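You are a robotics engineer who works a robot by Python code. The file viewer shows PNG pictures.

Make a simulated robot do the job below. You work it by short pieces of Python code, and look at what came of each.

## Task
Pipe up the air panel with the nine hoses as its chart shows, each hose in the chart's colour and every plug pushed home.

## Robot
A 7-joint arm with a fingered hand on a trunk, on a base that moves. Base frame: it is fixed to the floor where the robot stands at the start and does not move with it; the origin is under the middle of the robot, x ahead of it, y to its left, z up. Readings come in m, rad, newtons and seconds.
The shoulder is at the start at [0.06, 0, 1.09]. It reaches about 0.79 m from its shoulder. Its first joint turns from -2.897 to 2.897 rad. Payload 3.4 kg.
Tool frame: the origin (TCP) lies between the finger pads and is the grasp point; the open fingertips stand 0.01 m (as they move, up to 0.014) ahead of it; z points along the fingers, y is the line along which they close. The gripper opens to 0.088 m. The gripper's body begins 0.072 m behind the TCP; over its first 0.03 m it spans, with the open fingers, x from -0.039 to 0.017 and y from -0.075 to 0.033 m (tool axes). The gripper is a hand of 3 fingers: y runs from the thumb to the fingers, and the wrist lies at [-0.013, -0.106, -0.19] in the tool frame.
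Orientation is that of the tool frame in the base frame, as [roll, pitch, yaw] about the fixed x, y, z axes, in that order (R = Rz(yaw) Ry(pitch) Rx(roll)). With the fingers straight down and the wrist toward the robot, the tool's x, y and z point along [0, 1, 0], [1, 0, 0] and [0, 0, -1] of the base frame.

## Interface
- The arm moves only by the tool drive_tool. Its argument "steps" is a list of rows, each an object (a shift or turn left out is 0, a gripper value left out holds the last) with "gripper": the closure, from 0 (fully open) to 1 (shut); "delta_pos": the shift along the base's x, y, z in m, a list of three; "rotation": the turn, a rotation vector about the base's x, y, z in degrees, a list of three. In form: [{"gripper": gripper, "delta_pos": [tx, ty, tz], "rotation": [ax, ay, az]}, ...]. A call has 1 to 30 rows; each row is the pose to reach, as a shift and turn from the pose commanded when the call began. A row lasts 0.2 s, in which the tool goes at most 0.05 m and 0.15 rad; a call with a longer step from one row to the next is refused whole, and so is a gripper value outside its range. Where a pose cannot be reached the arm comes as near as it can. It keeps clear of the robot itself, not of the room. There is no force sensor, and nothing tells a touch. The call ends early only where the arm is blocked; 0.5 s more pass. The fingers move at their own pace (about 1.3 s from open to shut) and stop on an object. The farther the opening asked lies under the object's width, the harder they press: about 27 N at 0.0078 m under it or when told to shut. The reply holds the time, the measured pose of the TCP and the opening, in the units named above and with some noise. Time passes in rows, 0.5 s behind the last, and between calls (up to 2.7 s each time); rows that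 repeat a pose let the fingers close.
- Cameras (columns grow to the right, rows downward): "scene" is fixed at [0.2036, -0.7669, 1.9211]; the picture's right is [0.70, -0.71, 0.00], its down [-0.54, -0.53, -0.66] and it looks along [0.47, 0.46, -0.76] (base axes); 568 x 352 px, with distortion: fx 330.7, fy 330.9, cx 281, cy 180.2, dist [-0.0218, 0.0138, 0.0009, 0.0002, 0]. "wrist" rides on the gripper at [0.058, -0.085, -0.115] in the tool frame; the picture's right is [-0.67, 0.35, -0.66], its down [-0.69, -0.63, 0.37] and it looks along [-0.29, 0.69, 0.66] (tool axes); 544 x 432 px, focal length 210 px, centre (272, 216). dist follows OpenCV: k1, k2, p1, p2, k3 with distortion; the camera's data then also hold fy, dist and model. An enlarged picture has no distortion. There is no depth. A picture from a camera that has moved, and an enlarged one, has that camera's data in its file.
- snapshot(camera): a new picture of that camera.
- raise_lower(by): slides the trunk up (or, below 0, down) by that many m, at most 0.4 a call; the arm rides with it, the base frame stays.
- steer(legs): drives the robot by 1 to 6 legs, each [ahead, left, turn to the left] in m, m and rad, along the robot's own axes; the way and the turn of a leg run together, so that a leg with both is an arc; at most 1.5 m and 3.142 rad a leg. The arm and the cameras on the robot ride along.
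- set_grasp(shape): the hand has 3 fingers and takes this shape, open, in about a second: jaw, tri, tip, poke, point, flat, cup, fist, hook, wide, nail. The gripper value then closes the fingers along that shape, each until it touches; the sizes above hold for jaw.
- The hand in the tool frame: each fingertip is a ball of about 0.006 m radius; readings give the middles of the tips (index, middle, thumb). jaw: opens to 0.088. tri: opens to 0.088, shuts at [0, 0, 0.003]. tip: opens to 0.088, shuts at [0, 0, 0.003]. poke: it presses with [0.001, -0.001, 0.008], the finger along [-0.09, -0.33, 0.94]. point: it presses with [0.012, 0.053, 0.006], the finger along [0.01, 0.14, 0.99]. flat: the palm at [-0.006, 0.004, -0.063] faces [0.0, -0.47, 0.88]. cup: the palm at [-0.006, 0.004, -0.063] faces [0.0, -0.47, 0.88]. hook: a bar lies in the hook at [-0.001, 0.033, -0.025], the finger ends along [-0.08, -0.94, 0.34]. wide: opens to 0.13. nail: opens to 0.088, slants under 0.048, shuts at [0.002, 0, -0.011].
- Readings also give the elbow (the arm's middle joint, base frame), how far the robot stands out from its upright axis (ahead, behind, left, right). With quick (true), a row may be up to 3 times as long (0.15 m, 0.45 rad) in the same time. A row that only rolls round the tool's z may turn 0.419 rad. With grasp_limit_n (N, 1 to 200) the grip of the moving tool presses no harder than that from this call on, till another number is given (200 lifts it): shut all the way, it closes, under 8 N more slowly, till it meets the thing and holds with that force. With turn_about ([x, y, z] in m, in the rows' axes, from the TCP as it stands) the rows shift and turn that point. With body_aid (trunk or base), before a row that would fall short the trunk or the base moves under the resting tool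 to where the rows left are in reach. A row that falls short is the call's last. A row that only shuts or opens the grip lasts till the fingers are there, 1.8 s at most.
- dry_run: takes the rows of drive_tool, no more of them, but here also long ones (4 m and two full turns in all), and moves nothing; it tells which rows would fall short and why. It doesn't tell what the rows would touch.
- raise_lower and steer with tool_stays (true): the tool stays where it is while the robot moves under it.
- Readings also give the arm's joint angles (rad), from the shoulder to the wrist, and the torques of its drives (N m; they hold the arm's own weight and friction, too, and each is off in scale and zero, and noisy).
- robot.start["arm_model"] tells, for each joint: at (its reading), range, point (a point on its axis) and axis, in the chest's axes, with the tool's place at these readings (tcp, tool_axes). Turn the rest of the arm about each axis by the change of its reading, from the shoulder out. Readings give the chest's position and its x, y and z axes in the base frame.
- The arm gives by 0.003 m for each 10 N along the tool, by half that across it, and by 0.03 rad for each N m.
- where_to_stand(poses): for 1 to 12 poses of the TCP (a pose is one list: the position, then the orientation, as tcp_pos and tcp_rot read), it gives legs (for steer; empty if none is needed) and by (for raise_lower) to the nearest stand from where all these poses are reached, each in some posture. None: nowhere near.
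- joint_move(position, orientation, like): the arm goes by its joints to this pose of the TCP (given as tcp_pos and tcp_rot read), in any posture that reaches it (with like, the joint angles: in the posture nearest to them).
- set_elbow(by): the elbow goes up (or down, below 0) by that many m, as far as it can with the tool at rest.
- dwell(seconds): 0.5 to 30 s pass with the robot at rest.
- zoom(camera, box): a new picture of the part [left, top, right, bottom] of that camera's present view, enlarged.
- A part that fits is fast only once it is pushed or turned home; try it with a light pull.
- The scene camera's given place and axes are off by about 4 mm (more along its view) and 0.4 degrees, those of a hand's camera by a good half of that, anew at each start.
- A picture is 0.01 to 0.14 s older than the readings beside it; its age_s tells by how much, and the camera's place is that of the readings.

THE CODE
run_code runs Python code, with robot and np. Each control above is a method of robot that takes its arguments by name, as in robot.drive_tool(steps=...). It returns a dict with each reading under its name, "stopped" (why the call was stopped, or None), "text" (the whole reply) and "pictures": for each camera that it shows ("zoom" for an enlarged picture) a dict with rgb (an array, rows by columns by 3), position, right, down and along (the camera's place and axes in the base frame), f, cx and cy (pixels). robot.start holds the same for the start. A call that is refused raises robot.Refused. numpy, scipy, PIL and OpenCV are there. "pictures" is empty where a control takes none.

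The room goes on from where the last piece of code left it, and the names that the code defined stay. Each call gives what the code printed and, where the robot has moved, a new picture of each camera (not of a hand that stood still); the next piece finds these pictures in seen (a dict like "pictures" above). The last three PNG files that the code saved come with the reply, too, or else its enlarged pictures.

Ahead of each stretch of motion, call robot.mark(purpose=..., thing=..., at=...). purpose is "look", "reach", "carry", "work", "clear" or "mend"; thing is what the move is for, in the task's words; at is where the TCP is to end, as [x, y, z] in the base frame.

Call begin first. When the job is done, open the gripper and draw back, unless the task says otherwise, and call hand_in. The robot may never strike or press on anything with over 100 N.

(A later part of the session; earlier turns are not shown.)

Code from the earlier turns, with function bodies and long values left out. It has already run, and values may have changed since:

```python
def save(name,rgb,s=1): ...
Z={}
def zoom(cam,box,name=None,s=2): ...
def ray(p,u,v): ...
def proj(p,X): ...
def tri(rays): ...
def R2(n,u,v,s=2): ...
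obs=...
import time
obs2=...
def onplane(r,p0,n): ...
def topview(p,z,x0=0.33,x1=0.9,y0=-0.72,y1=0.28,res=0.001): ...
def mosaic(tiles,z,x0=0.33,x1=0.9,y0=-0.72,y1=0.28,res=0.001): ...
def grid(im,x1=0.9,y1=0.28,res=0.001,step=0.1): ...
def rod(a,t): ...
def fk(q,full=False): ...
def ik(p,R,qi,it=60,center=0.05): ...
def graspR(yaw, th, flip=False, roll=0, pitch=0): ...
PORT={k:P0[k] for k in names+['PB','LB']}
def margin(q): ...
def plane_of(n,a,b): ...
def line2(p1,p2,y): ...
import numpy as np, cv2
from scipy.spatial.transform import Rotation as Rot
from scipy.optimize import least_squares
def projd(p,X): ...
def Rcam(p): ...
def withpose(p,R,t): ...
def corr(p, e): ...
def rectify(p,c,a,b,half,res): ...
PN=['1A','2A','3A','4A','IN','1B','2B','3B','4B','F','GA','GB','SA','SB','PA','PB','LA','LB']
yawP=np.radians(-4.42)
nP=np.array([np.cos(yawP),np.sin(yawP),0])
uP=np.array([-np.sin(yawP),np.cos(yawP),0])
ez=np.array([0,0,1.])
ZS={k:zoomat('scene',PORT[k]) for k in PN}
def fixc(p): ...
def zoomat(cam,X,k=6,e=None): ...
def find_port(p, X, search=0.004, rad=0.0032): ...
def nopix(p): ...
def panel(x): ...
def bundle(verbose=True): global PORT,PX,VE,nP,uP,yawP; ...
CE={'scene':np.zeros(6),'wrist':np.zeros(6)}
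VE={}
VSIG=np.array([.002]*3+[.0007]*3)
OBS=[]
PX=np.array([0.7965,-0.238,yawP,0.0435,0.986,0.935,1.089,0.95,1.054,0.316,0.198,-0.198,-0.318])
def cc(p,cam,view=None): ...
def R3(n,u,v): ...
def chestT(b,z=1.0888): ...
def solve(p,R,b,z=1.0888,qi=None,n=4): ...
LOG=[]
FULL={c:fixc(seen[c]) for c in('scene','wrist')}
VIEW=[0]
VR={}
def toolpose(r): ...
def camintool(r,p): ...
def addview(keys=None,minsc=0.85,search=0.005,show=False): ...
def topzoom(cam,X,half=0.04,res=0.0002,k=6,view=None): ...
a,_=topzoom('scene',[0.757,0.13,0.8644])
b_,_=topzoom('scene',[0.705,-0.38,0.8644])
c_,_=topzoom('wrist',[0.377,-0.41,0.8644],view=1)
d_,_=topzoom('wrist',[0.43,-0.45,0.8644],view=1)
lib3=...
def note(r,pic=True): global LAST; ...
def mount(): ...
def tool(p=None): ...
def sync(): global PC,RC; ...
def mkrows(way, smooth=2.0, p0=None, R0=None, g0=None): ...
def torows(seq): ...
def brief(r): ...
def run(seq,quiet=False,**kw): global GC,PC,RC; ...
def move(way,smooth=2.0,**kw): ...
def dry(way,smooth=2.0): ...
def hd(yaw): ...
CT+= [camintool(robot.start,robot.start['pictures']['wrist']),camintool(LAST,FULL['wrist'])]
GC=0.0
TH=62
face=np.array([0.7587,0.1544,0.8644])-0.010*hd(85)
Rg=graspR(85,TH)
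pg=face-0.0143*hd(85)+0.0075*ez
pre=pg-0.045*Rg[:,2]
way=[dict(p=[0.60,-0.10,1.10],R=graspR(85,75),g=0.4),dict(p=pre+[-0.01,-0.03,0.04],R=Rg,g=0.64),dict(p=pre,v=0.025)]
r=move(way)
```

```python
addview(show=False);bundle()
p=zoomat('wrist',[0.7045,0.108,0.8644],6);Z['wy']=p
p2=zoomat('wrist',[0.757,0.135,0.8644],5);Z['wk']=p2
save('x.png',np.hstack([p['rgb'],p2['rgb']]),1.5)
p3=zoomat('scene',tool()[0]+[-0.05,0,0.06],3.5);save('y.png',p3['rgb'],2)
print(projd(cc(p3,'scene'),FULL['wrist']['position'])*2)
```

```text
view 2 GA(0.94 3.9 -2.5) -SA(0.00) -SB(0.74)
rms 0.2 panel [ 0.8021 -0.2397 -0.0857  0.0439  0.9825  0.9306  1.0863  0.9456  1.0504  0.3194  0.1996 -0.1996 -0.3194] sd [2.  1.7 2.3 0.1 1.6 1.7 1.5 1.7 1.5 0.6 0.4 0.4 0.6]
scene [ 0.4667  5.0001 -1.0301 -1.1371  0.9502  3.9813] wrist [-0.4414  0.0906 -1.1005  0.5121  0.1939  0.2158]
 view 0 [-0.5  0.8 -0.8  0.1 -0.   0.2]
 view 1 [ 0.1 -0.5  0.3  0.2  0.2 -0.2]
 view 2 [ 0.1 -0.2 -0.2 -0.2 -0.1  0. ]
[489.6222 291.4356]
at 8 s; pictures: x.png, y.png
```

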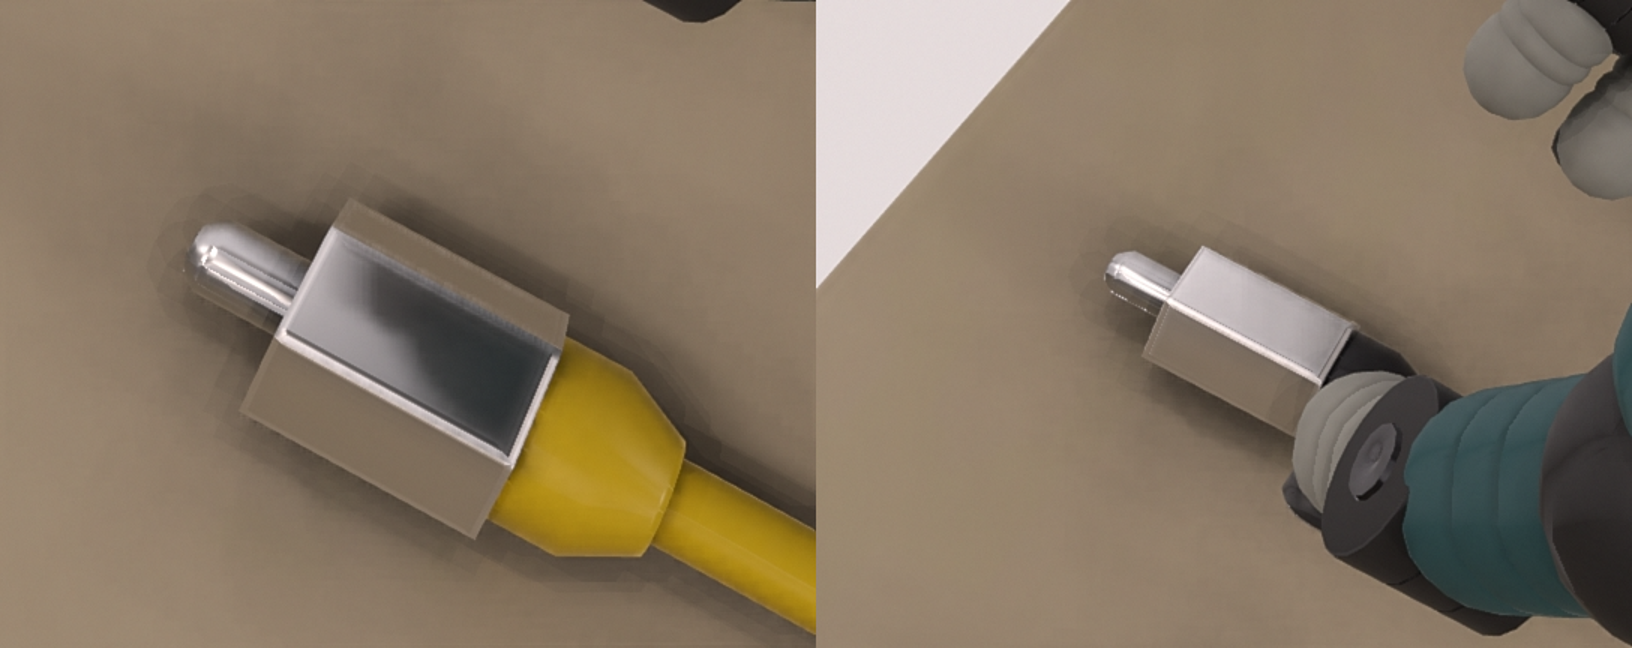

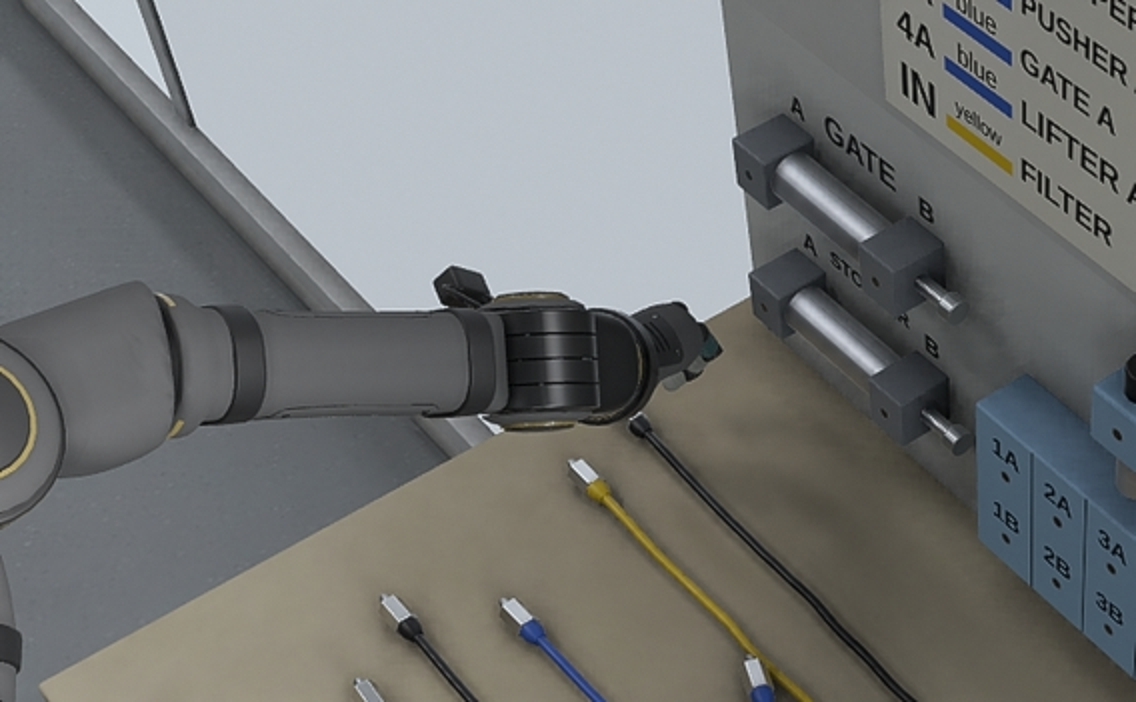

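```python
pw=cc(Z['wy'],'wrist',2)
cl=np.array([[350,199],[332,226],[278,335],[241,413],[569,315],[562,349],[513,466],[475,539]],float);cl=(cl+0.5)/1.5-0.5
def hexpts(L,Rh): return np.array([[x,Rh*np.cos(a),Rh*np.sin(a)] for x in(0,-L) for a in np.radians([180,120,60,0])])
rs=[R3('d',527,220),R3('w3',813,201)]
def f(x):
    R=Rot.from_euler('xyz',x[3:6]).as_matrix();X=hexpts(x[6],x[7])@R.T+x[:3]
    tip=x[:3]+R[:,0]*x[8]
    r=[(projd(pw,X)-cl).ravel()]+[np.cross(tip-o,d)/0.0004 for o,d in rs]
    # pin cap centre
    r.append(projd(pw,tip-R[:,0]*0.0025)-(np.array([217,256])+0.5)/1.5+0.5)
    return np.concatenate(r)
s=least_squares(f,[0.704,0.12,0.866,0,0,1.48,0.02,0.0087,0.01],x_scale=0.001);print(s.x,np.abs(s.fun).max())
R=Rot.from_euler('xyz',s.x[3:6]).as_matrix()
for uv in [(631,372),(686,442),(641,556),(556,556),(686,460),(653,546),(570,338),(490,519),(250,231),(215,297),(300,255),(275,328)]:
    o,d=ray(pw,*((np.array(uv)+0.5)/1.5-0.5));a=R[:,0];nn=np.cross(d,a);nn/=np.linalg.norm(nn)
    t=np.linalg.lstsq(np.stack([a,-d,nn],1),o-s.x[:3],rcond=None)[0];print(uv,'axial %.1f radial %.1f'%(t[0]*1e3,t[2]*1e3))
for k,o in {**obs,**obs2}.items():
    if k[0] in 'tr': X,e=tri([R3(*x) for x in o]);print(k,X,np.round(e[0],4))
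```

```text
[0.7028 0.117  0.8665 0.0138 0.0018 1.4805 0.0199 0.008  0.0099] 2.609605827602335
(631, 372) axial -26.1 radial 6.4
(686, 442) axial -32.2 radial 4.0
(641, 556) axial -32.1 radial -3.9
(556, 556) axial -26.2 radial -6.4
(686, 460) axial -32.7 radial 2.9
(653, 546) axial -32.7 radial -3.0
(570, 338) axial -20.6 radial 6.4
(490, 519) axial -20.5 radial -6.4
(250, 231) axial 5.9 radial 2.6
(215, 297) axial 5.9 radial -2.3
(300, 255) axial 1.5 radial 2.8
(275, 328) axial 0.6 radial -2.2
t1 [0.7551 0.1503 0.8677] 0.0
t2 [0.7017 0.1262 0.8678] 0.0002
t3 [0.5548 0.1183 0.8678] 0.0001
t4 [0.6031 0.0654 0.8675] 0.0
t5 [0.5087 0.077  0.8673] 0.0
r1 [ 0.3741 -0.433   0.8679] 0.0
r2 [ 0.4245 -0.4736  0.8678] 0.0001
r3 [ 0.4787 -0.5558  0.8682] 0.0001
r4 [ 0.5072 -0.4363  0.8683] 0.0001
r5 [ 0.7004 -0.4036  0.8687] 0.0001
r6 [ 0.6855 -0.481   0.8675] 0.0001
at 8 s; pictures: none, as the robot has not moved
```

```python
lib4=r'''
HL,HR,PL,PR=0.020,0.008,0.010,0.0025
_a=np.radians(np.arange(7)*60.);HV=np.c_[np.cos(_a),np.sin(_a)]*HR;HN=np.c_[np.cos(_a[:6]+np.pi/6),np.sin(_a[:6]+np.pi/6)];HA=HR*np.cos(np.pi/6)
PROF=[(x,PR,0.) for x in np.linspace(0.0006,0.0072,7)]+[(x,0.0064,0.) for x in np.linspace(-0.0255,-0.0208,4)]+[(x,0.0064+0.4*(x+0.026),0.4) for x in np.linspace(-0.0315,-0.0266,4)]
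PROF=np.array(PROF)
def plug_edges(c):
    vis=HN@c[1:]>HA;fr=c[0]>0;re=c[0]<-HL;P=[];T=[]
    sl=np.linspace(-HL+0.001,-0.001,10);se=np.linspace(0.15,0.85,4)[:,None]
    for k in range(6):
        if vis[k] or vis[k-1]:
            P.append(np.c_[sl,np.tile(HV[k],(10,1))]);T.append(np.tile([1.,0,0],(10,1)))
        e=HV[k]+(HV[k+1]-HV[k])*se;t=np.tile(np.r_[0,HV[k+1]-HV[k]]/HR,(4,1))
        if vis[k] or fr: P.append(np.c_[np.zeros(4),e]);T.append(t)
        if vis[k] or re: P.append(np.c_[np.full(4,-HL),e]);T.append(t)
    rho=np.hypot(c[1],c[2]);ph=np.arctan2(c[2],c[1])
    cs=(PROF[:,1]+PROF[:,2]*(c[0]-PROF[:,0]))/rho;ok=np.abs(cs)<0.95
    for sg in(1,-1):
        an=ph+sg*np.arccos(cs[ok]);u=np.c_[np.cos(an),np.sin(an)]
        P.append(np.c_[PROF[ok,0],u*PROF[ok,1:2]]);T.append(np.c_[np.ones(ok.sum()),u*PROF[ok,2:3]])
    cc_=np.array([PL-PR,0,0]);v=c-cc_;v/=np.linalg.norm(v);e1=np.array([1.,0,0])-v*v[0];e1/=np.linalg.norm(e1);e2=np.cross(v,e1)
    an=np.radians(np.linspace(-75,75,9))[:,None]
    P.append(cc_+0.00243*(np.cos(an)*e1+np.sin(an)*e2));T.append(-np.sin(an)*e1+np.cos(an)*e2)
    P=np.vstack(P);T=np.vstack(T)
    D=c-P;D/=np.linalg.norm(D,axis=1)[:,None];hid=np.zeros(len(P),bool)
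    Q=P[:,None]+D[:,None]*np.linspace(0.0006,0.024,20)[None,:,None];x=Q[...,0];rr=np.hypot(Q[...,1],Q[...,2])
    ins=(x<-2e-4)&(x>-HL+2e-4)&((Q[...,1:]@HN.T).max(-1)<HA-2e-4)
    ins|=(x<-HL)&(x>-0.032)&(rr<np.minimum(0.0062,0.0062+0.4*(x+0.026)))
    ins|=(x>0)&(x<0.009)&(rr<0.0021)
    k=~ins.any(1);return P[k],T[k]
def finger_caps(r=None):
    r=r or LAST;p,R=tool();out=[]
    for t,d in zip(r['fingertips'],([0,0.42,-0.9],[0,0.42,-0.9],[0.05,-0.35,-0.93])):
        t=np.array(t);d=np.array(d)
        for s,rad in((0,0.007),(0.005,0.0073),(0.01,0.008),(0.016,0.0105),(0.024,0.0105),(0.033,0.011),(0.042,0.012),(0.052,0.014),(0.062,0.016),(0.075,0.02)):
            out.append((p+R@(t+d*s),rad))
    return out
def occluded(X,c,caps):
    h=np.zeros(len(X),bool)
    if not caps:return h
    D=c-X;D/=np.linalg.norm(D,axis=1)[:,None]
    for o,rad in caps:
        t=np.maximum(((o-X)*D).sum(1),0);h|=np.linalg.norm(X+D*t[:,None]-o,axis=1)<rad
    return h
def edge_maps(p,scales):
    im=np.sqrt(p['rgb'].astype(np.float32)+4)*22;im=cv2.GaussianBlur(im,(0,0),0.8)
    gx=cv2.Sobel(im,cv2.CV_32F,1,0,ksize=3)/8;gy=cv2.Sobel(im,cv2.CV_32F,0,1,ksize=3)/8
    J=np.stack([(gx*gx).mean(2),(gx*gy).mean(2),(gy*gy).mean(2)],-1);m=J[...,0]+J[...,2]
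    J=J*(np.sqrt(m)/(np.sqrt(m)+3.5)/(m+1e-6))[...,None]
    J=np.stack([J[...,0]-J[...,2],2*J[...,1],J[...,0]+J[...,2]],-1)
    return [cv2.GaussianBlur(J,(0,0),s) if s>0.3 else J for s in scales]
def fit_plug(pics,t0,R0,sig,caps=None,rolls=(0,),xmin=None,blur=(0.0012,0.0005,0.0002,0.0),mask=None,N=160):
    # sig: prior sd of shift (plug axes) and turn (roll, pitch, yaw)
    sig=np.array(sig,float);rng=np.random.default_rng(0)
    maps=[edge_maps(p,[b*p['f']/((t0-p['position'])@p['along']) for b in blur]) for p in pics]
    def pose(x,ro):
        return t0+x[...,:3]@R0.T,R0@Rot.from_rotvec(x*np.array([0,0,0,0,1,1.])@np.eye(6)[:,3:]).as_matrix()@Rot.from_rotvec((x[...,3:4]+ro)*np.array([1.,0,0])).as_matrix()
    res=[]
    for ro in rolls:
        mu=np.zeros(6);C=np.diag(sig**2)
        for lv in range(len(blur)):
            if lv: C=C+np.diag(np.minimum(sig,np.array([1,1,1,130,90,90])*blur[lv-1]*0.7)**2)
            for it in range(7):
                t,R=pose(mu,ro)
                X=rng.multivariate_normal(mu,C,N);X[0]=mu;ts,Rs=pose(X,ro);S=np.zeros(N);tot=0
                for i,(p,M) in enumerate(zip(pics,maps)):
                    P,T=plug_edges(R.T@(p['position']-t));k=~occluded(P@R.T+t,p['position'],caps)
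                    if xmin is not None:k&=P[:,0]>(xmin[i] if np.ndim(xmin) else xmin)
                    if mask is not None:k&=mask(P)
                    P,T=P[k],T[k]
                    if len(P)<3:continue
                    W=np.einsum('nij,mj->nmi',Rs,P)+ts[:,None];uv=projd(p,W);d=projd(p,W+1e-4*np.einsum('nij,mj->nmi',Rs,T))-uv
                    d/=np.linalg.norm(d,axis=-1,keepdims=True)+1e-12
                    J=cv2.remap(M[lv],uv[...,0].astype(np.float32),uv[...,1].astype(np.float32),cv2.INTER_LINEAR)
                    nx,ny=-d[...,1],d[...,0];al=J[...,0]*(nx*nx-ny*ny)+J[...,1]*2*nx*ny
                    S+=(0.8*al+0.2*J[...,2]).sum(1);tot+=len(P)
                S0=S/max(tot,1);S=S*(1+blur[lv]/0.0006)-0.5*((X/sig)**2).sum(1)*0.8
                o=np.argsort(-S)[:N//7];mu=X[o].mean(0);C=0.35*C+0.65*np.cov(X[o].T)
        res.append((S[o].mean(),S0[o].mean(),*pose(mu,ro)))
    res.sort(key=lambda a:-a[0])
    return res[0][2],res[0][3],res[0][1]
def overlay(p,t,R,caps=None,half=0.03,size=520,extra=(),ctr=-0.010):
    c=t+R[:,0]*ctr;uv=projd(p,c);k=size/2/(half*p['f']/((c-p['position'])@p['along']))
    M=np.array([[k,0,size/2-k*uv[0]],[0,k,size/2-k*uv[1]]]);im=cv2.warpAffine(np.ascontiguousarray(p['rgb']),M,(size,size),flags=cv2.INTER_CUBIC)
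    g=np.clip(110/max(np.median(im[im.sum(2)>0]),1),1,1.6);im=np.clip(im*g,0,255).astype(np.uint8)
    P,T=plug_edges(R.T@(p['position']-t));W=P@R.T+t;W=W[~occluded(W,p['position'],caps)]
    for q in projd(p,W)@M[:,:2].T+M[:,2]: cv2.circle(im,(int(q[0]*16),int(q[1]*16)),20,(255,0,0),-1,cv2.LINE_AA,4)
    for X,col in extra:
        for q in np.atleast_2d(projd(p,X))@M[:,:2].T+M[:,2]: cv2.circle(im,(int(q[0]*16),int(q[1]*16)),20,col,-1,cv2.LINE_AA,4)
    return im
def plugR(yaw,pitch=0,roll=0): return Rot.from_euler('xyz',[roll,pitch,yaw],degrees=True).as_matrix()
def ypr(R): return Rot.from_matrix(R).as_euler('xyz',degrees=True)[::-1].round(1)
'''
open('lib4.py','w').write(lib4);exec(lib4)
ZA=0.867
t1=time.time()
pw=cc(Z['wk'],'wrist',2);ps=cc(ZS['SA'] if False else fixc(Z['d']),'scene')
caps=finger_caps()
t,R,sc=fit_plug([pw,ps],np.array([0.7543,0.1405,ZA]),plugR(85),[.002,.002,.001,.03,.02,.06],caps=None,xmin=[-0.0199,-1])
print(t,ypr(R),sc,time.time()-t1)
t2,R2_,sc=fit_plug([cc(Z['wy'],'wrist',2),ps],np.array([0.701,0.116,ZA]),plugR(85),[.002,.002,.001,.03,.02,.06]);print(t2,ypr(R2_),sc)
save('x.png',np.hstack([overlay(pw,t,R,caps),overlay(ps,t,R),overlay(cc(Z['wy'],'wrist',2),t2,R2_)]))
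PLUG=(t,R)
```

```text
[0.7548 0.1408 0.8683] [80.8 -0.1  0.5] 0.45025578645163905 0.7107329368591309
[0.7003 0.1176 0.8673] [85.9 -1.2  2.7] 0.48544937362831214
at 8 s; pictures: x.png
```

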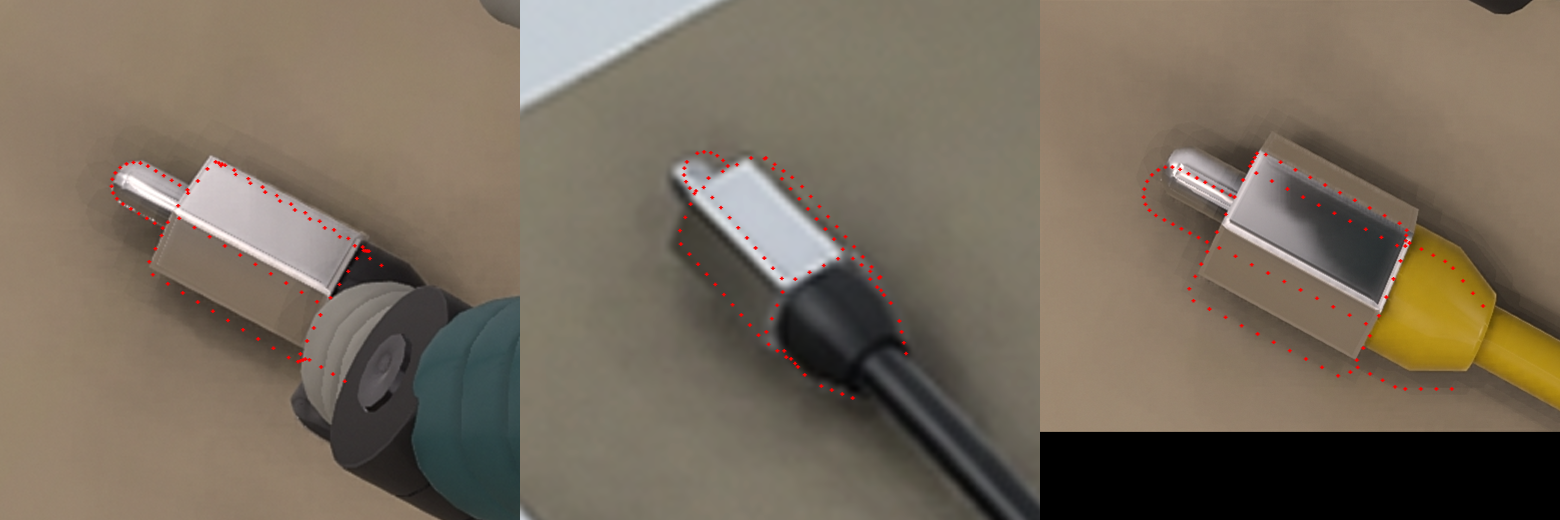

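```python
py=cc(Z['wy'],'wrist',2);ims=[]
for p_,t_,xm in[(pw,[0.7543,0.1405,ZA],-0.0199),(ps,[0.7543,0.1405,ZA],None),(py,[0.701,0.116,ZA],None),(ps,[0.701,0.116,ZA],None)]:
    t,R,sc=fit_plug([p_],np.array(t_),plugR(85),[.002,.002,.0001,.02,.01,.06],xmin=xm,N=400);print(t,ypr(R),sc);ims.append(overlay(p_,t,R,size=400))
M=edge_maps(py,[0])[0]
save('x.png',np.hstack(ims));save('y.png',np.clip(M[...,2]*255,0,255))
```

```text
[0.7561 0.1412 0.867 ] [83.5  0.4 -0.2] 0.7312708033057467
[0.7535 0.1417 0.867 ] [85.3 -0.1  0.4] 0.6433170888657808
[0.7026 0.1172 0.867 ] [85.1  0.2 -0.9] 0.6581838515719389
[0.7006 0.1178 0.867 ] [85.3  0.   0.9] 0.6198890264836807
at 8 s; pictures: x.png, y.png
```

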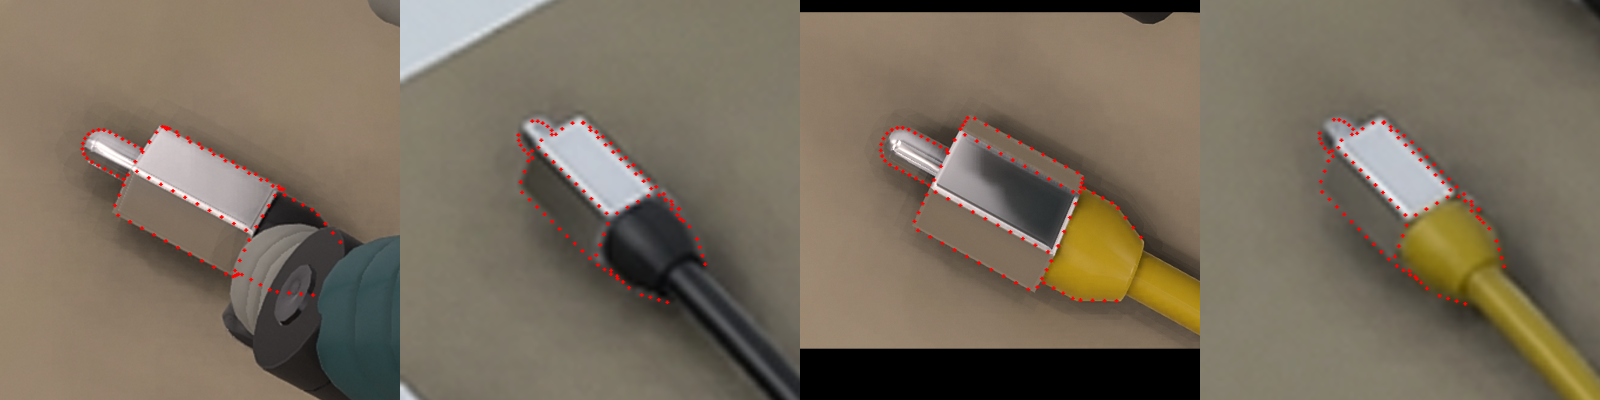

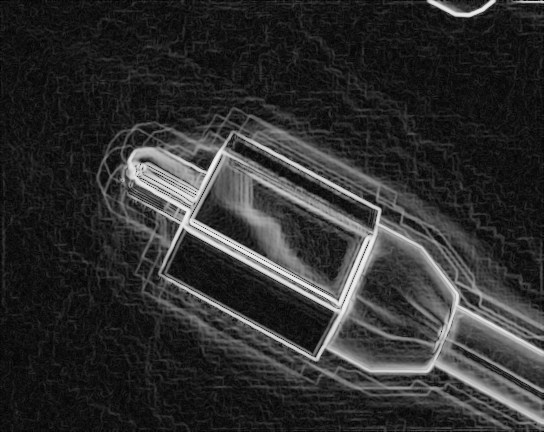

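```python
lib5=r'''
def bundle(verbose=True):
    global PX,PORT,uP,nP,yawP,VE,ZA
    vs=sorted({o['view'] for o in OBS if o['cam']=='wrist'});ls=sorted(LM);nv=26+6*len(vs)
    def unpack(x): return x[:13],x[13:19],x[19:25],{v:x[26+6*i:32+6*i] for i,v in enumerate(vs)},x[25],{k:x[nv+2*i:nv+2+2*i] for i,k in enumerate(ls)}
    groups={}
    for o in OBS: groups.setdefault((o['cam'],o['view'] if o['cam']=='wrist' else 0),[]).append(o)
    G=[(k,g[0]['p'],Rcam(g[0]['p']),[o['k'] for o in g],np.array([(o['uv']-[o['p']['cx'],o['p']['cy']])/o['p']['f'] for o in g]),np.array([o.get('w',1.) for o in g])) for k,g in groups.items()]
    def f(x,ret=False):
        px,es,ew,ve,za,lm=unpack(x);P=panel(px);P.update({k:np.r_[v,za] for k,v in lm.items()});r=[]
        for (cam,v),p,R,ks,m,w in G:
            e=es if cam=='scene' else ew+ve[v]
            d=(np.array([P[k] for k in ks])-p['position']-R@e[3:])@(R@Rot.from_rotvec(e[:3]).as_matrix());z=d[:,2:]
            r.append(((d[:,:2]-m*z)/(0.00008+0.00008*z)*w[:,None]).ravel())
        if ret:return np.concatenate(r)
        pr=[es/np.array([.004,.004,.004,.0025,.0025,.004]),ew/np.array([.0025]*3+[.0015]*3)]+[ve[v]/VSIG for v in vs]
        return np.concatenate(r+pr)
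    x0=np.concatenate([PX,CE['scene'],CE['wrist'],[ZA]]+[VE.get(v,np.zeros(6)) for v in vs]+[LM[k] for k in ls])
    s=least_squares(f,x0,loss='soft_l1',f_scale=2,x_scale=0.001,max_nfev=12)
    PX,CE['scene'],CE['wrist'],VE,ZA,lm=unpack(s.x);LM.update(lm);PORT=panel(PX);yawP=PX[2]
    nP=np.array([np.cos(yawP),np.sin(yawP),0]);uP=np.array([-np.sin(yawP),np.cos(yawP),0])
    if verbose:
        C=np.sqrt(np.diag(np.linalg.inv(s.jac.T@s.jac)))
        print('rms',np.sqrt((f(s.x,True)**2).mean()).round(2),'panel',PX,'sd',(C[:13]*1000).round(1),'ZA',round(ZA,4),(C[25]*1e3).round(1));print('scene',(CE['scene']*1000).round(1),'wrist',(CE['wrist']*1000).round(1))
        for v in vs[-3:]:print(' view',v,(VE[v]*1000).round(1))
def addlm(name,cam,view,praw,t,yaw,xmin=None,w=0.5):
    p=cc(praw,cam,view);t,R,sc=fit_plug([p],np.r_[t[:2],ZA],plugR(yaw),[.002,.002,.0001,.02,.01,.05],xmin=xmin,N=300)
    c=t-0.01*R[:,0];OBS.append(dict(cam=cam,view=view,k=name,p=nopix(praw),uv=projd(p,c),w=w));LM.setdefault(name,c[:2]);print(name,cam,view,t,ypr(R),round(sc,2))
    return overlay(p,t,R,size=260)
'''
open('lib5.py','w').write(lib5);exec(lib5)
LM={};ims=[]
for nm,t,views in [('K1L',[0.755,0.141],[('scene',0,'d'),('wrist',0,'w3'),('wrist',2,'wk')]),('YL',[0.7015,0.1175],[('scene',0,'d'),('wrist',0,'w3'),('wrist',2,'wy')]),('K3L',[0.554,0.1083],[('scene',0,'d'),('wrist',0,'w3')])]:
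    for cam,v,n in views: ims.append(addlm(nm,cam,v,fixc(Z[n]),np.array(t),85,xmin=-0.0199 if n=='wk' else None))
for nm,t in [('B4R',[0.375,-0.423]),('K4R',[0.4796,-0.546])]:
    for cam,v,n in [('scene',0,'e'),('wrist',0,'w5')]: ims.append(addlm(nm,cam,v,fixc(Z[n]),np.array(t),-95))
save('x.png',np.vstack([np.hstack(ims[:6]),np.hstack(ims[6:])]))
bundle();VSIG=np.array([.0005]*3+[.0002]*3);bundle();print(LM)
```

```text
K1L scene 0 [0.7535 0.1417 0.867 ] [85.3 -0.1  0.5] 0.64
K1L wrist 0 [0.7563 0.1422 0.867 ] [83.7 -0.3 -0.8] 0.59
K1L wrist 2 [0.7561 0.1412 0.867 ] [83.5  0.4 -0.2] 0.73
YL scene 0 [0.7006 0.1178 0.867 ] [85.2 -0.   0.9] 0.62
YL wrist 0 [0.701  0.1176 0.867 ] [86.4 -0.1 -1. ] 0.54
YL wrist 2 [0.7026 0.1172 0.867 ] [85.1  0.3 -0.9] 0.66
K3L scene 0 [0.554  0.1094 0.867 ] [85.7  0.1  0. ] 0.59
K3L wrist 0 [0.5546 0.1096 0.867 ] [85.8 -0.2 -0.2] 0.66
B4R scene 0 [ 0.3748 -0.4239  0.867 ] [-95.4   0.4   0.6] 0.54
B4R wrist 0 [ 0.3749 -0.4239  0.867 ] [-96.5   0.   -0.5] 0.6
K4R scene 0 [ 0.48   -0.5468  0.867 ] [-93.    0.2  -0.3] 0.51
K4R wrist 0 [ 0.481 -0.547  0.867] [-92.6  -0.3   0.8] 0.58
rms 0.43 panel [ 0.8031 -0.2405 -0.0875  0.044   0.9822  0.9303  1.0861  0.9453  1.0502  0.3198  0.1998 -0.1998 -0.3197] sd [1.5 1.4 1.3 0.1 1.5 1.6 1.5 1.6 1.5 0.4 0.3 0.3 0.4] ZA 0.8673 1.6
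scene [ 0.9  6.   0.2 -1.1  1.5  3.4] wrist [-1.3  0.4 -0.6  0.7  0.2  0.3]
 view 0 [-0.3  0.9 -0.3  0.2 -0.2  0.2]
 view 1 [ 0.1 -0.3  0.9  0.2  0.2 -0.1]
 view 2 [-0.6 -0.3 -1.  -0.3  0.  -0. ]
rms 0.44 panel [ 0.803  -0.2416 -0.0877  0.044   0.9814  0.9294  1.0853  0.9444  1.0494  0.3198  0.1998 -0.1998 -0.3198] sd [1.4 1.1 0.9 0.  1.2 1.2 1.2 1.2 1.2 0.2 0.2 0.2 0.3] ZA 0.8664 1.3
scene [ 0.8  6.2  0.5 -0.7  2.6  3.3] wrist [-1.9  0.7 -0.2  1.   1.1  0.9]
 view 0 [-0.1  0.5 -0.4  0.  -0.1  0.1]
 view 1 [ 0.1 -0.4  0.6  0.   0.1 -0.1]
 view 2 [-0.1 -0.1 -0.1 -0.1  0.   0. ]
{'K1L': array([0.7547, 0.1301]), 'YL': array([0.7014, 0.1062]), 'K3L': array([0.5545, 0.0981]), 'B4R': array([ 0.3758, -0.4153]), 'K4R': array([ 0.4807, -0.5384])}
at 8 s; pictures: x.png
```

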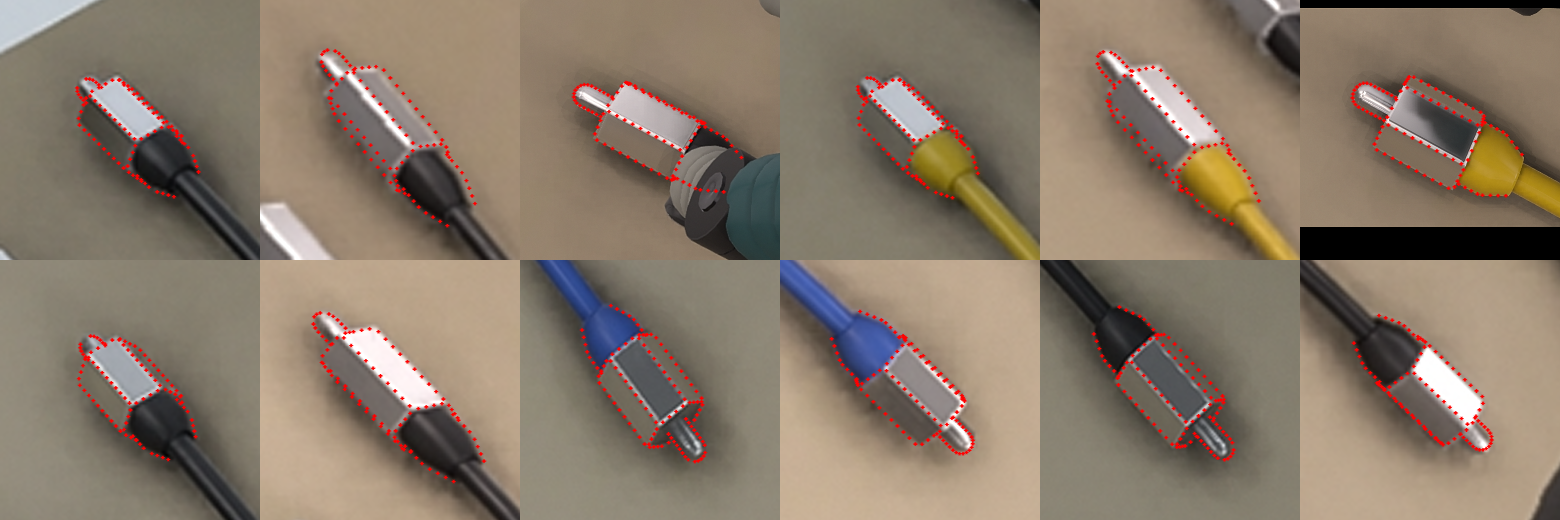

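```python
def ballov(p,tp,Rt,tip,size=400,half=0.012,rad=0.006):
    c=tp+Rt@np.array(tip);uv=projd(p,c);k=size/2/(half*p['f']/((c-p['position'])@p['along']))
    M=np.array([[k,0,size/2-k*uv[0]],[0,k,size/2-k*uv[1]]]);im=cv2.warpAffine(np.ascontiguousarray(p['rgb']),M,(size,size),flags=cv2.INTER_CUBIC)
    v=c-p['position'];v/=np.linalg.norm(v);e1=np.cross(v,ez);e1/=np.linalg.norm(e1);e2=np.cross(v,e1);an=np.linspace(0,6.283,40)[:,None]
    for q in projd(p,c+rad*(np.cos(an)*e1+np.sin(an)*e2))@M[:,:2].T+M[:,2]: cv2.circle(im,(int(q[0]),int(q[1])),1,(255,0,0),-1)
    return im
tp,Rt=tool();ims=[]
for tip in LAST['fingertips']:
    ims.append(ballov(cc(zoomat('wrist',tp+Rt@np.array(tip)),'wrist',2),tp,Rt,tip))
p=zoomat('scene',tp);save('y.png',ballov(cc(p,'scene'),tp,Rt,LAST['fingertips'][1],600,0.04))
p0=fixc(robot.start['pictures']['wrist']);tp0,Rt0_=tool(p0)
ims2=[ballov(cc(pp,'wrist',0),tp0,Rt0_,tip) for pp,tip in zip([fixc(Z['w4']),fixc(Z['w4']),fixc(Z['h'])],robot.start['fingertips'])]
save('x.png',np.vstack([np.hstack(ims),np.hstack(ims2)]));print([c[0] for c in CT])
```

```text
[array([ 0.0591, -0.0866, -0.115 ]), array([ 0.0599, -0.0857, -0.1145]), array([ 0.0589, -0.0859, -0.1137])]
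at 8 s; pictures: y.png, x.png
```

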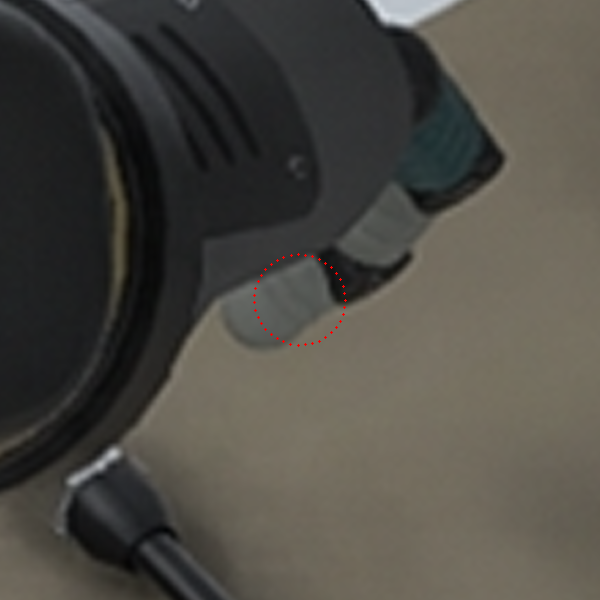

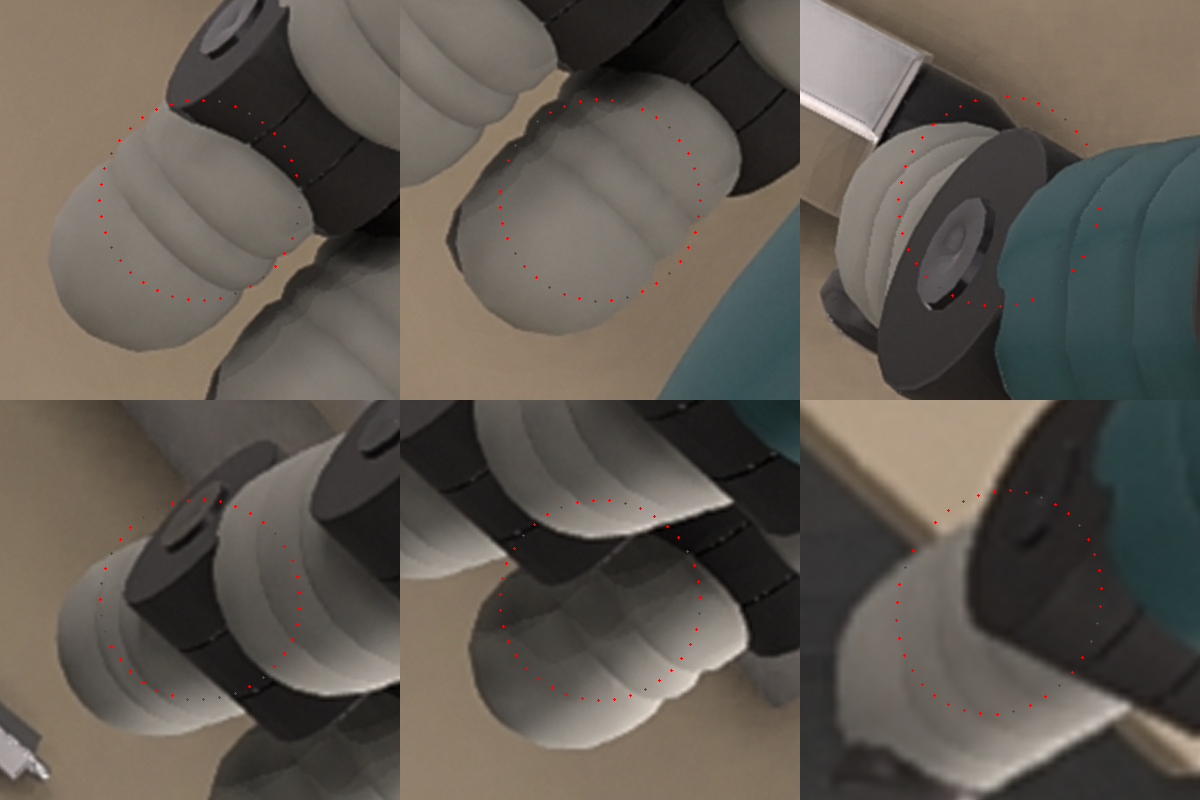

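```python
def ballray(p,tp,Rt,tip,u,v,size=400,half=0.012):
    c=tp+Rt@np.array(tip);uv=projd(p,c);k=size/2/(half*p['f']/((c-p['position'])@p['along']))
    return ray(p,uv[0]+(u-size/2)/k,uv[1]+(v-size/2)/k)
tip=LAST['fingertips'][1]
X,e=tri([ballray(cc(zoomat('wrist',tp+Rt@np.array(tip)),'wrist',2),tp,Rt,tip,155,237),ballray(cc(p,'scene'),tp,Rt,tip,264,307,600,0.04)]);print('middle now',Rt.T@(X-tp),e,tip)
tips0=robot.start['fingertips']
X,e=tri([ballray(cc(fixc(Z['w4']),'wrist',0),tp0,Rt0_,tips0[1],167,251),R3('j',923,99)]);print('middle start',Rt0_.T@(X-tp0),e,tips0[1])
X,e=tri([ballray(cc(fixc(Z['h']),'wrist',0),tp0,Rt0_,tips0[2],145,272),R3('j',516,341)]);print('thumb start',Rt0_.T@(X-tp0),e,tips0[2])
tip=LAST['fingertips'][0]
r_=ballray(cc(zoomat('wrist',tp+Rt@np.array(tip)),'wrist',2),tp,Rt,tip,146,254);print('index now',Rt.T@(onplane(r_,tp+Rt[:,0]*0.005,Rt[:,0])-tp),tip)
tip=LAST['fingertips'][2]
r_=ballray(cc(zoomat('wrist',tp+Rt@np.array(tip)),'wrist',2),tp,Rt,tip,143,232);print('thumb now',Rt.T@(onplane(r_,tp,Rt[:,0])-tp),tip)
```

```text
middle now [-0.008   0.017   0.0033] [np.float64(9.925506158572923e-05), np.float64(9.925506158547588e-05)] [-0.0096, 0.0216, 0.0032]
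middle start [-0.0084  0.0453  0.004 ] [np.float64(0.00014245742673471367), np.float64(0.00014245742673471307)] [-0.0088, 0.05, 0.0036]
thumb start [ 0.001  -0.054   0.0023] [np.float64(0.0004048814318642244), np.float64(0.0004048814318643635)] [0.0007, -0.05, 0.0006]
index now [0.005  0.0184 0.006 ] [0.0049, 0.0219, 0.003]
thumb now [ 0.     -0.0254  0.0062] [-0.0003, -0.0237, 0.0019]
at 8 s; pictures: 122_zoom.png, 123_zoom.png, 124_zoom.png
```

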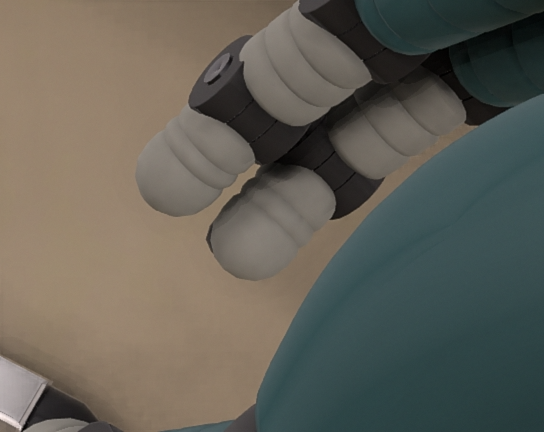

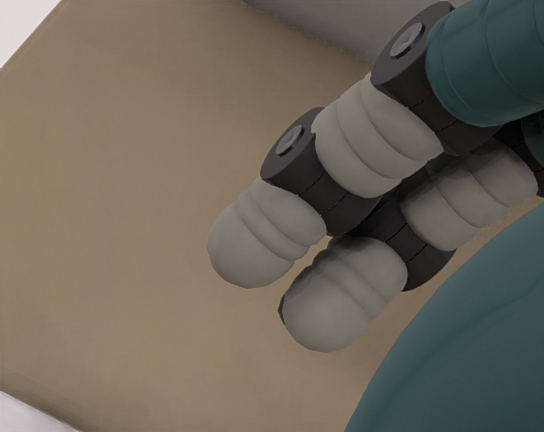

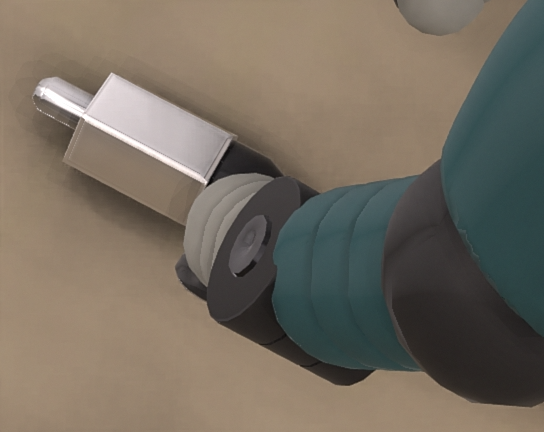

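```python
lib5=lib5.replace("P.update({k:np.r_[v,za] for k,v in lm.items()});","P.update({k:np.r_[v,za] for k,v in lm.items()});P.update(FX);").replace("    groups={}\n","    groups={};FX={}\n    for k,(pp,tip) in FIX.items(): a,b=tool(pp);FX[k]=a+b@np.array(tip)\n")
open('lib5.py','w').write(lib5);exec(lib5)
FIX={}
def addtip(name,full,tip,cam,view,praw,r_):
    FIX[name]=(nopix(full),tip);c=cc(praw,cam,view);OBS.append(dict(cam=cam,view=view,k=name,p=nopix(praw),uv=projd(c,r_[0]+r_[1]),w=0.35))
tn=LAST['fingertips'];W=FULL['wrist']
for nm,i,u,v in[('i2',0,146,254),('m2',1,155,237),('t2',2,143,232)]:
    pr=zoomat('wrist',tp+Rt@np.array(tn[i]));addtip(nm,W,tn[i],'wrist',2,pr,ballray(cc(pr,'wrist',2),tp,Rt,tn[i],u,v))
addtip('m2',W,tn[1],'scene',0,p,ballray(cc(p,'scene'),tp,Rt,tn[1],264,307,600,0.04))
for nm,i,n,u,v in[('i0',0,'w4',153,238),('m0',1,'w4',167,251),('t0',2,'h',145,272)]:
    addtip(nm,p0,tips0[i],'wrist',0,fixc(Z[n]),ballray(cc(fixc(Z[n]),'wrist',0),tp0,Rt0_,tips0[i],u,v))
addtip('m0',p0,tips0[1],'scene',0,fixc(Z['j']),R3('j',923,99));addtip('t0',p0,tips0[2],'scene',0,fixc(Z['j']),R3('j',516,341))
bundle();print(LM)
ims=[ballov(cc(zoomat('wrist',tp+Rt@np.array(tip)),'wrist',2),tp,Rt,tip,300) for tip in tn]+[ballov(cc(p,'scene'),tp,Rt,tn[1],300)]
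ims2=[ballov(cc(pp,'wrist',0),tp0,Rt0_,tip,300) for pp,tip in zip([fixc(Z['w4']),fixc(Z['w4']),fixc(Z['h'])],tips0)]+[ballov(cc(fixc(Z['j']),'scene'),tp0,Rt0_,tips0[2],300)]
save('x.png',np.vstack([np.hstack(ims),np.hstack(ims2)]))
```

```text
rms 0.73 panel [ 0.807  -0.2433 -0.0885  0.044   0.9817  0.9296  1.0857  0.9447  1.0497  0.3197  0.1998 -0.1998 -0.3198] sd [0.4 0.2 0.7 0.  0.4 0.4 0.4 0.4 0.4 0.1 0.1 0.1 0.2] ZA 0.867 0.5
scene [-0.4  7.   1.5  2.4 -0.5  3.9] wrist [-3.6  0.5 -0.   3.7 -1.6  3.5]
 view 0 [-0.1  0.5 -0.3 -0.  -0.2  0.2]
 view 1 [ 0.2 -0.7  0.5 -0.1  0.  -0.1]
 view 2 [-0.2  0.1 -0.2  0.1  0.2 -0. ]
{'K1L': array([0.7586, 0.1282]), 'YL': array([0.7054, 0.1043]), 'K3L': array([0.5587, 0.0966]), 'B4R': array([ 0.3795, -0.4165]), 'K4R': array([ 0.4842, -0.5397])}
at 8 s; pictures: x.png
```

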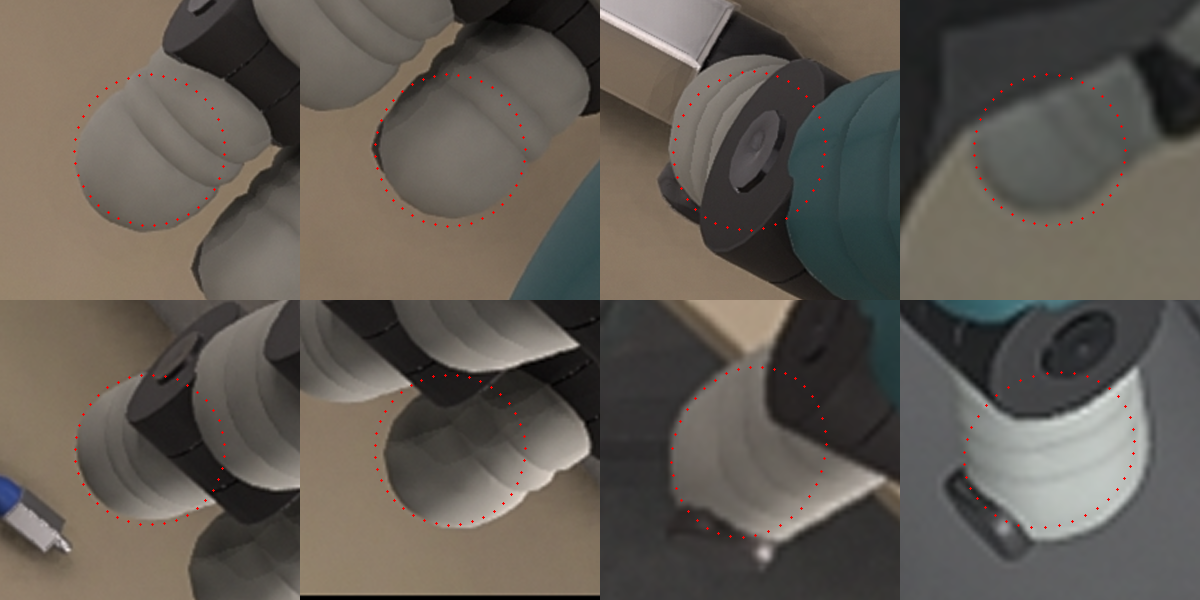

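```python
TIPS=np.array([[0.005,0.0115,0.003],[-0.0094,0.0115,0.0032],[0,-0.0135,0.0025]]);TRAD=np.array([0.006,0.006,0.0066])
def pickpose(face,yaw,flip=False,th=62,roll=None,front=0.0075,gap=0.0004,pitch=0):
    if roll is None: roll=6 if flip else -8
    R=graspR(yaw,th,flip,roll,pitch);d=plugR(yaw,pitch)[:,0];l=np.cross(ez,hd(yaw));up=np.cross(d,l);T=TIPS@R.T
    a=-front-(T@d).max()
    lat=-((T[0]*0.6+T[1]*0.4)@l+T[2]@l)/2
    To=(TIPS+np.array([[0,0,0],[0,0,0],[0,-0.006,-0.0005]]))@R.T
    h=-HA+gap-(To@up-TRAD).min()
    p=np.array(face)+a*d+lat*l+h*up
    print('tips on plug (ahead,left,up mm)',[(np.array([(t+p-face)@e for e in(d,l,up)])*1e3).round(1) for t in T])
    return p,R
face=np.r_[LM['K1L'],ZA]+0.01*hd(84.5)
pg,Rg=pickpose(face,84.5);print(pg)
sync()
r=move([dict(p=pg-0.018*Rg[:,2],R=Rg,g=0.71,v=0.02),dict(p=pg,v=0.008)],smooth=1.5)
def plugpics(X,k=4.5): return cc(zoomat('wrist',X,k),'wrist'),cc(zoomat('scene',X,6),'scene')
pw,ps=plugpics(face-0.01*hd(84.5))
save('x.png',np.hstack([overlay(pw,face,plugR(84.5),finger_caps()),overlay(ps,face,plugR(84.5),finger_caps(),half=0.05)]))
```

```text
tips on plug (ahead,left,up mm) [array([ -7.5, -12.1,   6.3]), array([-20.1, -13. ,  -0.5]), array([-12.1,  12.4,   1. ])]
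[0.7589 0.1249 0.872 ]
t 9.3 stopped None tcp [0.7589, 0.1264, 0.8739] open 0.0243 tips [[0.0054, 0.0179, 0.0028], [-0.0088, 0.0185, 0.0033], [-0.0002, -0.0189, 0.0033]] 
 q [1.955, -1.175, 2.197, 1.564, 2.3, 0.487, -0.925] tau [0.02, 10.87, -4.37, -2.83, 0.14, -0.06, 0.02] elbow [0.3502, 0.0578, 1.1728] trunk [-0.563, 0.027]
 off (mm, mrad) [0.2 0.5 1.8] [ 0.5  1.6 -0.9]
at 9 s; pictures: scene, wrist, x.png
```

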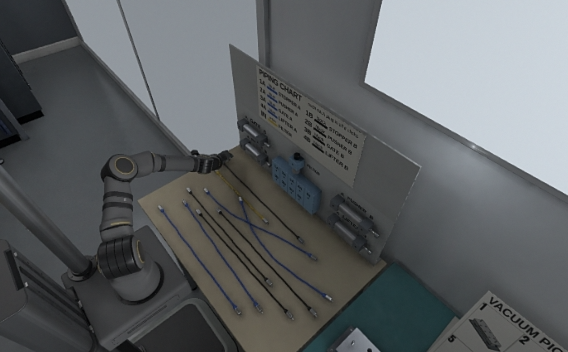

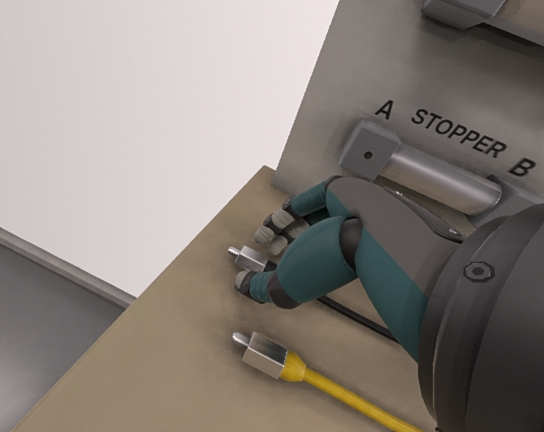

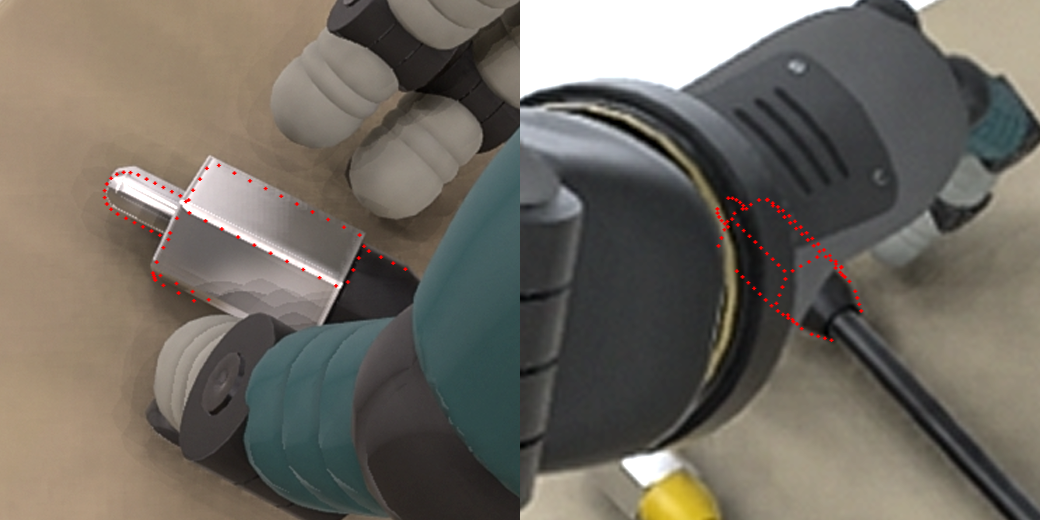

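```python
v=addview(['SA'])
ims=[addlm('K1L','wrist',v,zoomat('wrist',face-0.01*hd(84.5),4.5),face,84.5,xmin=-0.0199),addlm('YL','wrist',v,zoomat('wrist',np.r_[LM['YL'],ZA],4),np.r_[LM['YL'],ZA]+0.01*hd(85),85)]
bundle();print(LM)
tp,Rt=tool();print([ (tp+Rt@np.array(t)).round(4) for t in LAST['fingertips']])
ims+=[ballov(cc(zoomat('wrist',tp+Rt@np.array(tip)),'wrist',v),tp,Rt,tip,260,0.016) for tip in LAST['fingertips']]
save('x.png',np.hstack(ims))
```

```text
view 3 SA(0.89 -0.4 -0.9)
K1L wrist 3 [0.7604 0.1386 0.867 ] [83.4  0.7  0.2] 0.56
YL wrist 3 [0.7068 0.1144 0.867 ] [85.4  0.4 -0.3] 0.62
rms 0.73 panel [ 0.8068 -0.2429 -0.0886  0.044   0.9821  0.9301  1.086   0.9451  1.0501  0.3197  0.1998 -0.1998 -0.3197] sd [0.4 0.2 0.7 0.  0.4 0.4 0.4 0.4 0.4 0.1 0.1 0.1 0.2] ZA 0.8673 0.5
scene [ 0.1  7.1  1.4  1.9 -0.2  4.1] wrist [-3.1  0.9  0.2  3.4 -1.5  3.3]
 view 1 [ 0.3 -0.7  0.6 -0.1 -0.  -0.1]
 view 2 [ 0.1  0.2 -0.3  0.1 -0.1 -0.1]
 view 3 [-0.3  0.   0.1  0.   0.4  0.1]
{'K1L': array([0.7585, 0.1287]), 'YL': array([0.7053, 0.1047]), 'K3L': array([0.5587, 0.097 ]), 'B4R': array([ 0.3795, -0.416 ]), 'K4R': array([ 0.4842, -0.5392])}
[array([0.7773, 0.1297, 0.8763]), array([0.7777, 0.1173, 0.8694]), array([0.741 , 0.1285, 0.8682])]
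at 9 s; pictures: x.png
```

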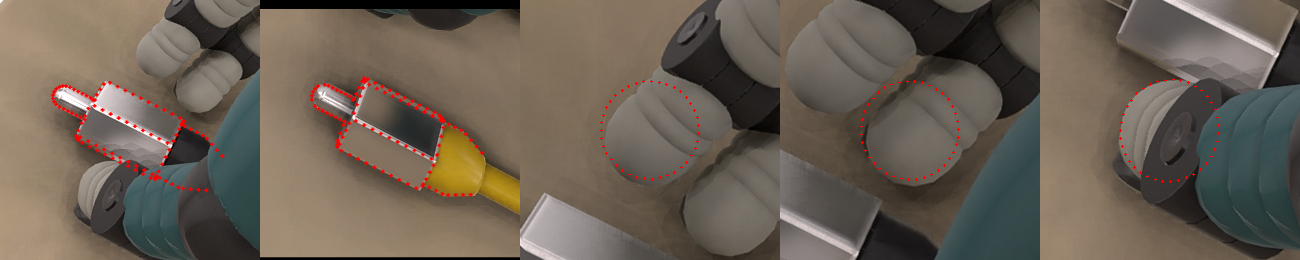

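```python
r=run([(PC,RC,1.0)])
pw,ps=plugpics(face-0.01*hd(84.5))
t,R,sc=fit_plug([pw],face,plugR(84.5),[.0015,.0015,.001,.1,.05,.08],caps=finger_caps(),rolls=np.radians([0,20,40]),xmin=-0.0205);print(t,ypr(R),sc)
save('x.png',np.hstack([overlay(pw,t,R,finger_caps()),overlay(ps,t,R,finger_caps(),half=0.05)]))
```

```text
t 10.9 stopped None tcp [0.7592, 0.1255, 0.8776] open 0.0055 tips [[0.0048, 0.0049, 0.0025], [-0.0087, 0.0089, 0.0022], [0.0028, -0.0069, 0.0007]] 
 q [1.953, -1.171, 2.196, 1.564, 2.302, 0.489, -0.925] tau [-0.27, 7.66, -2.15, -0.18, -0.49, 0.04, -0.19] elbow [0.3515, 0.0589, 1.178] trunk [-0.563, 0.027]
 off (mm, mrad) [0.5 0.7 3.9] [ 3.9 -4.  -2.1]
[0.7612 0.1381 0.8672] [78.3  1.5  4. ] 0.6945780681344318
at 11 s; pictures: scene, wrist, x.png
```

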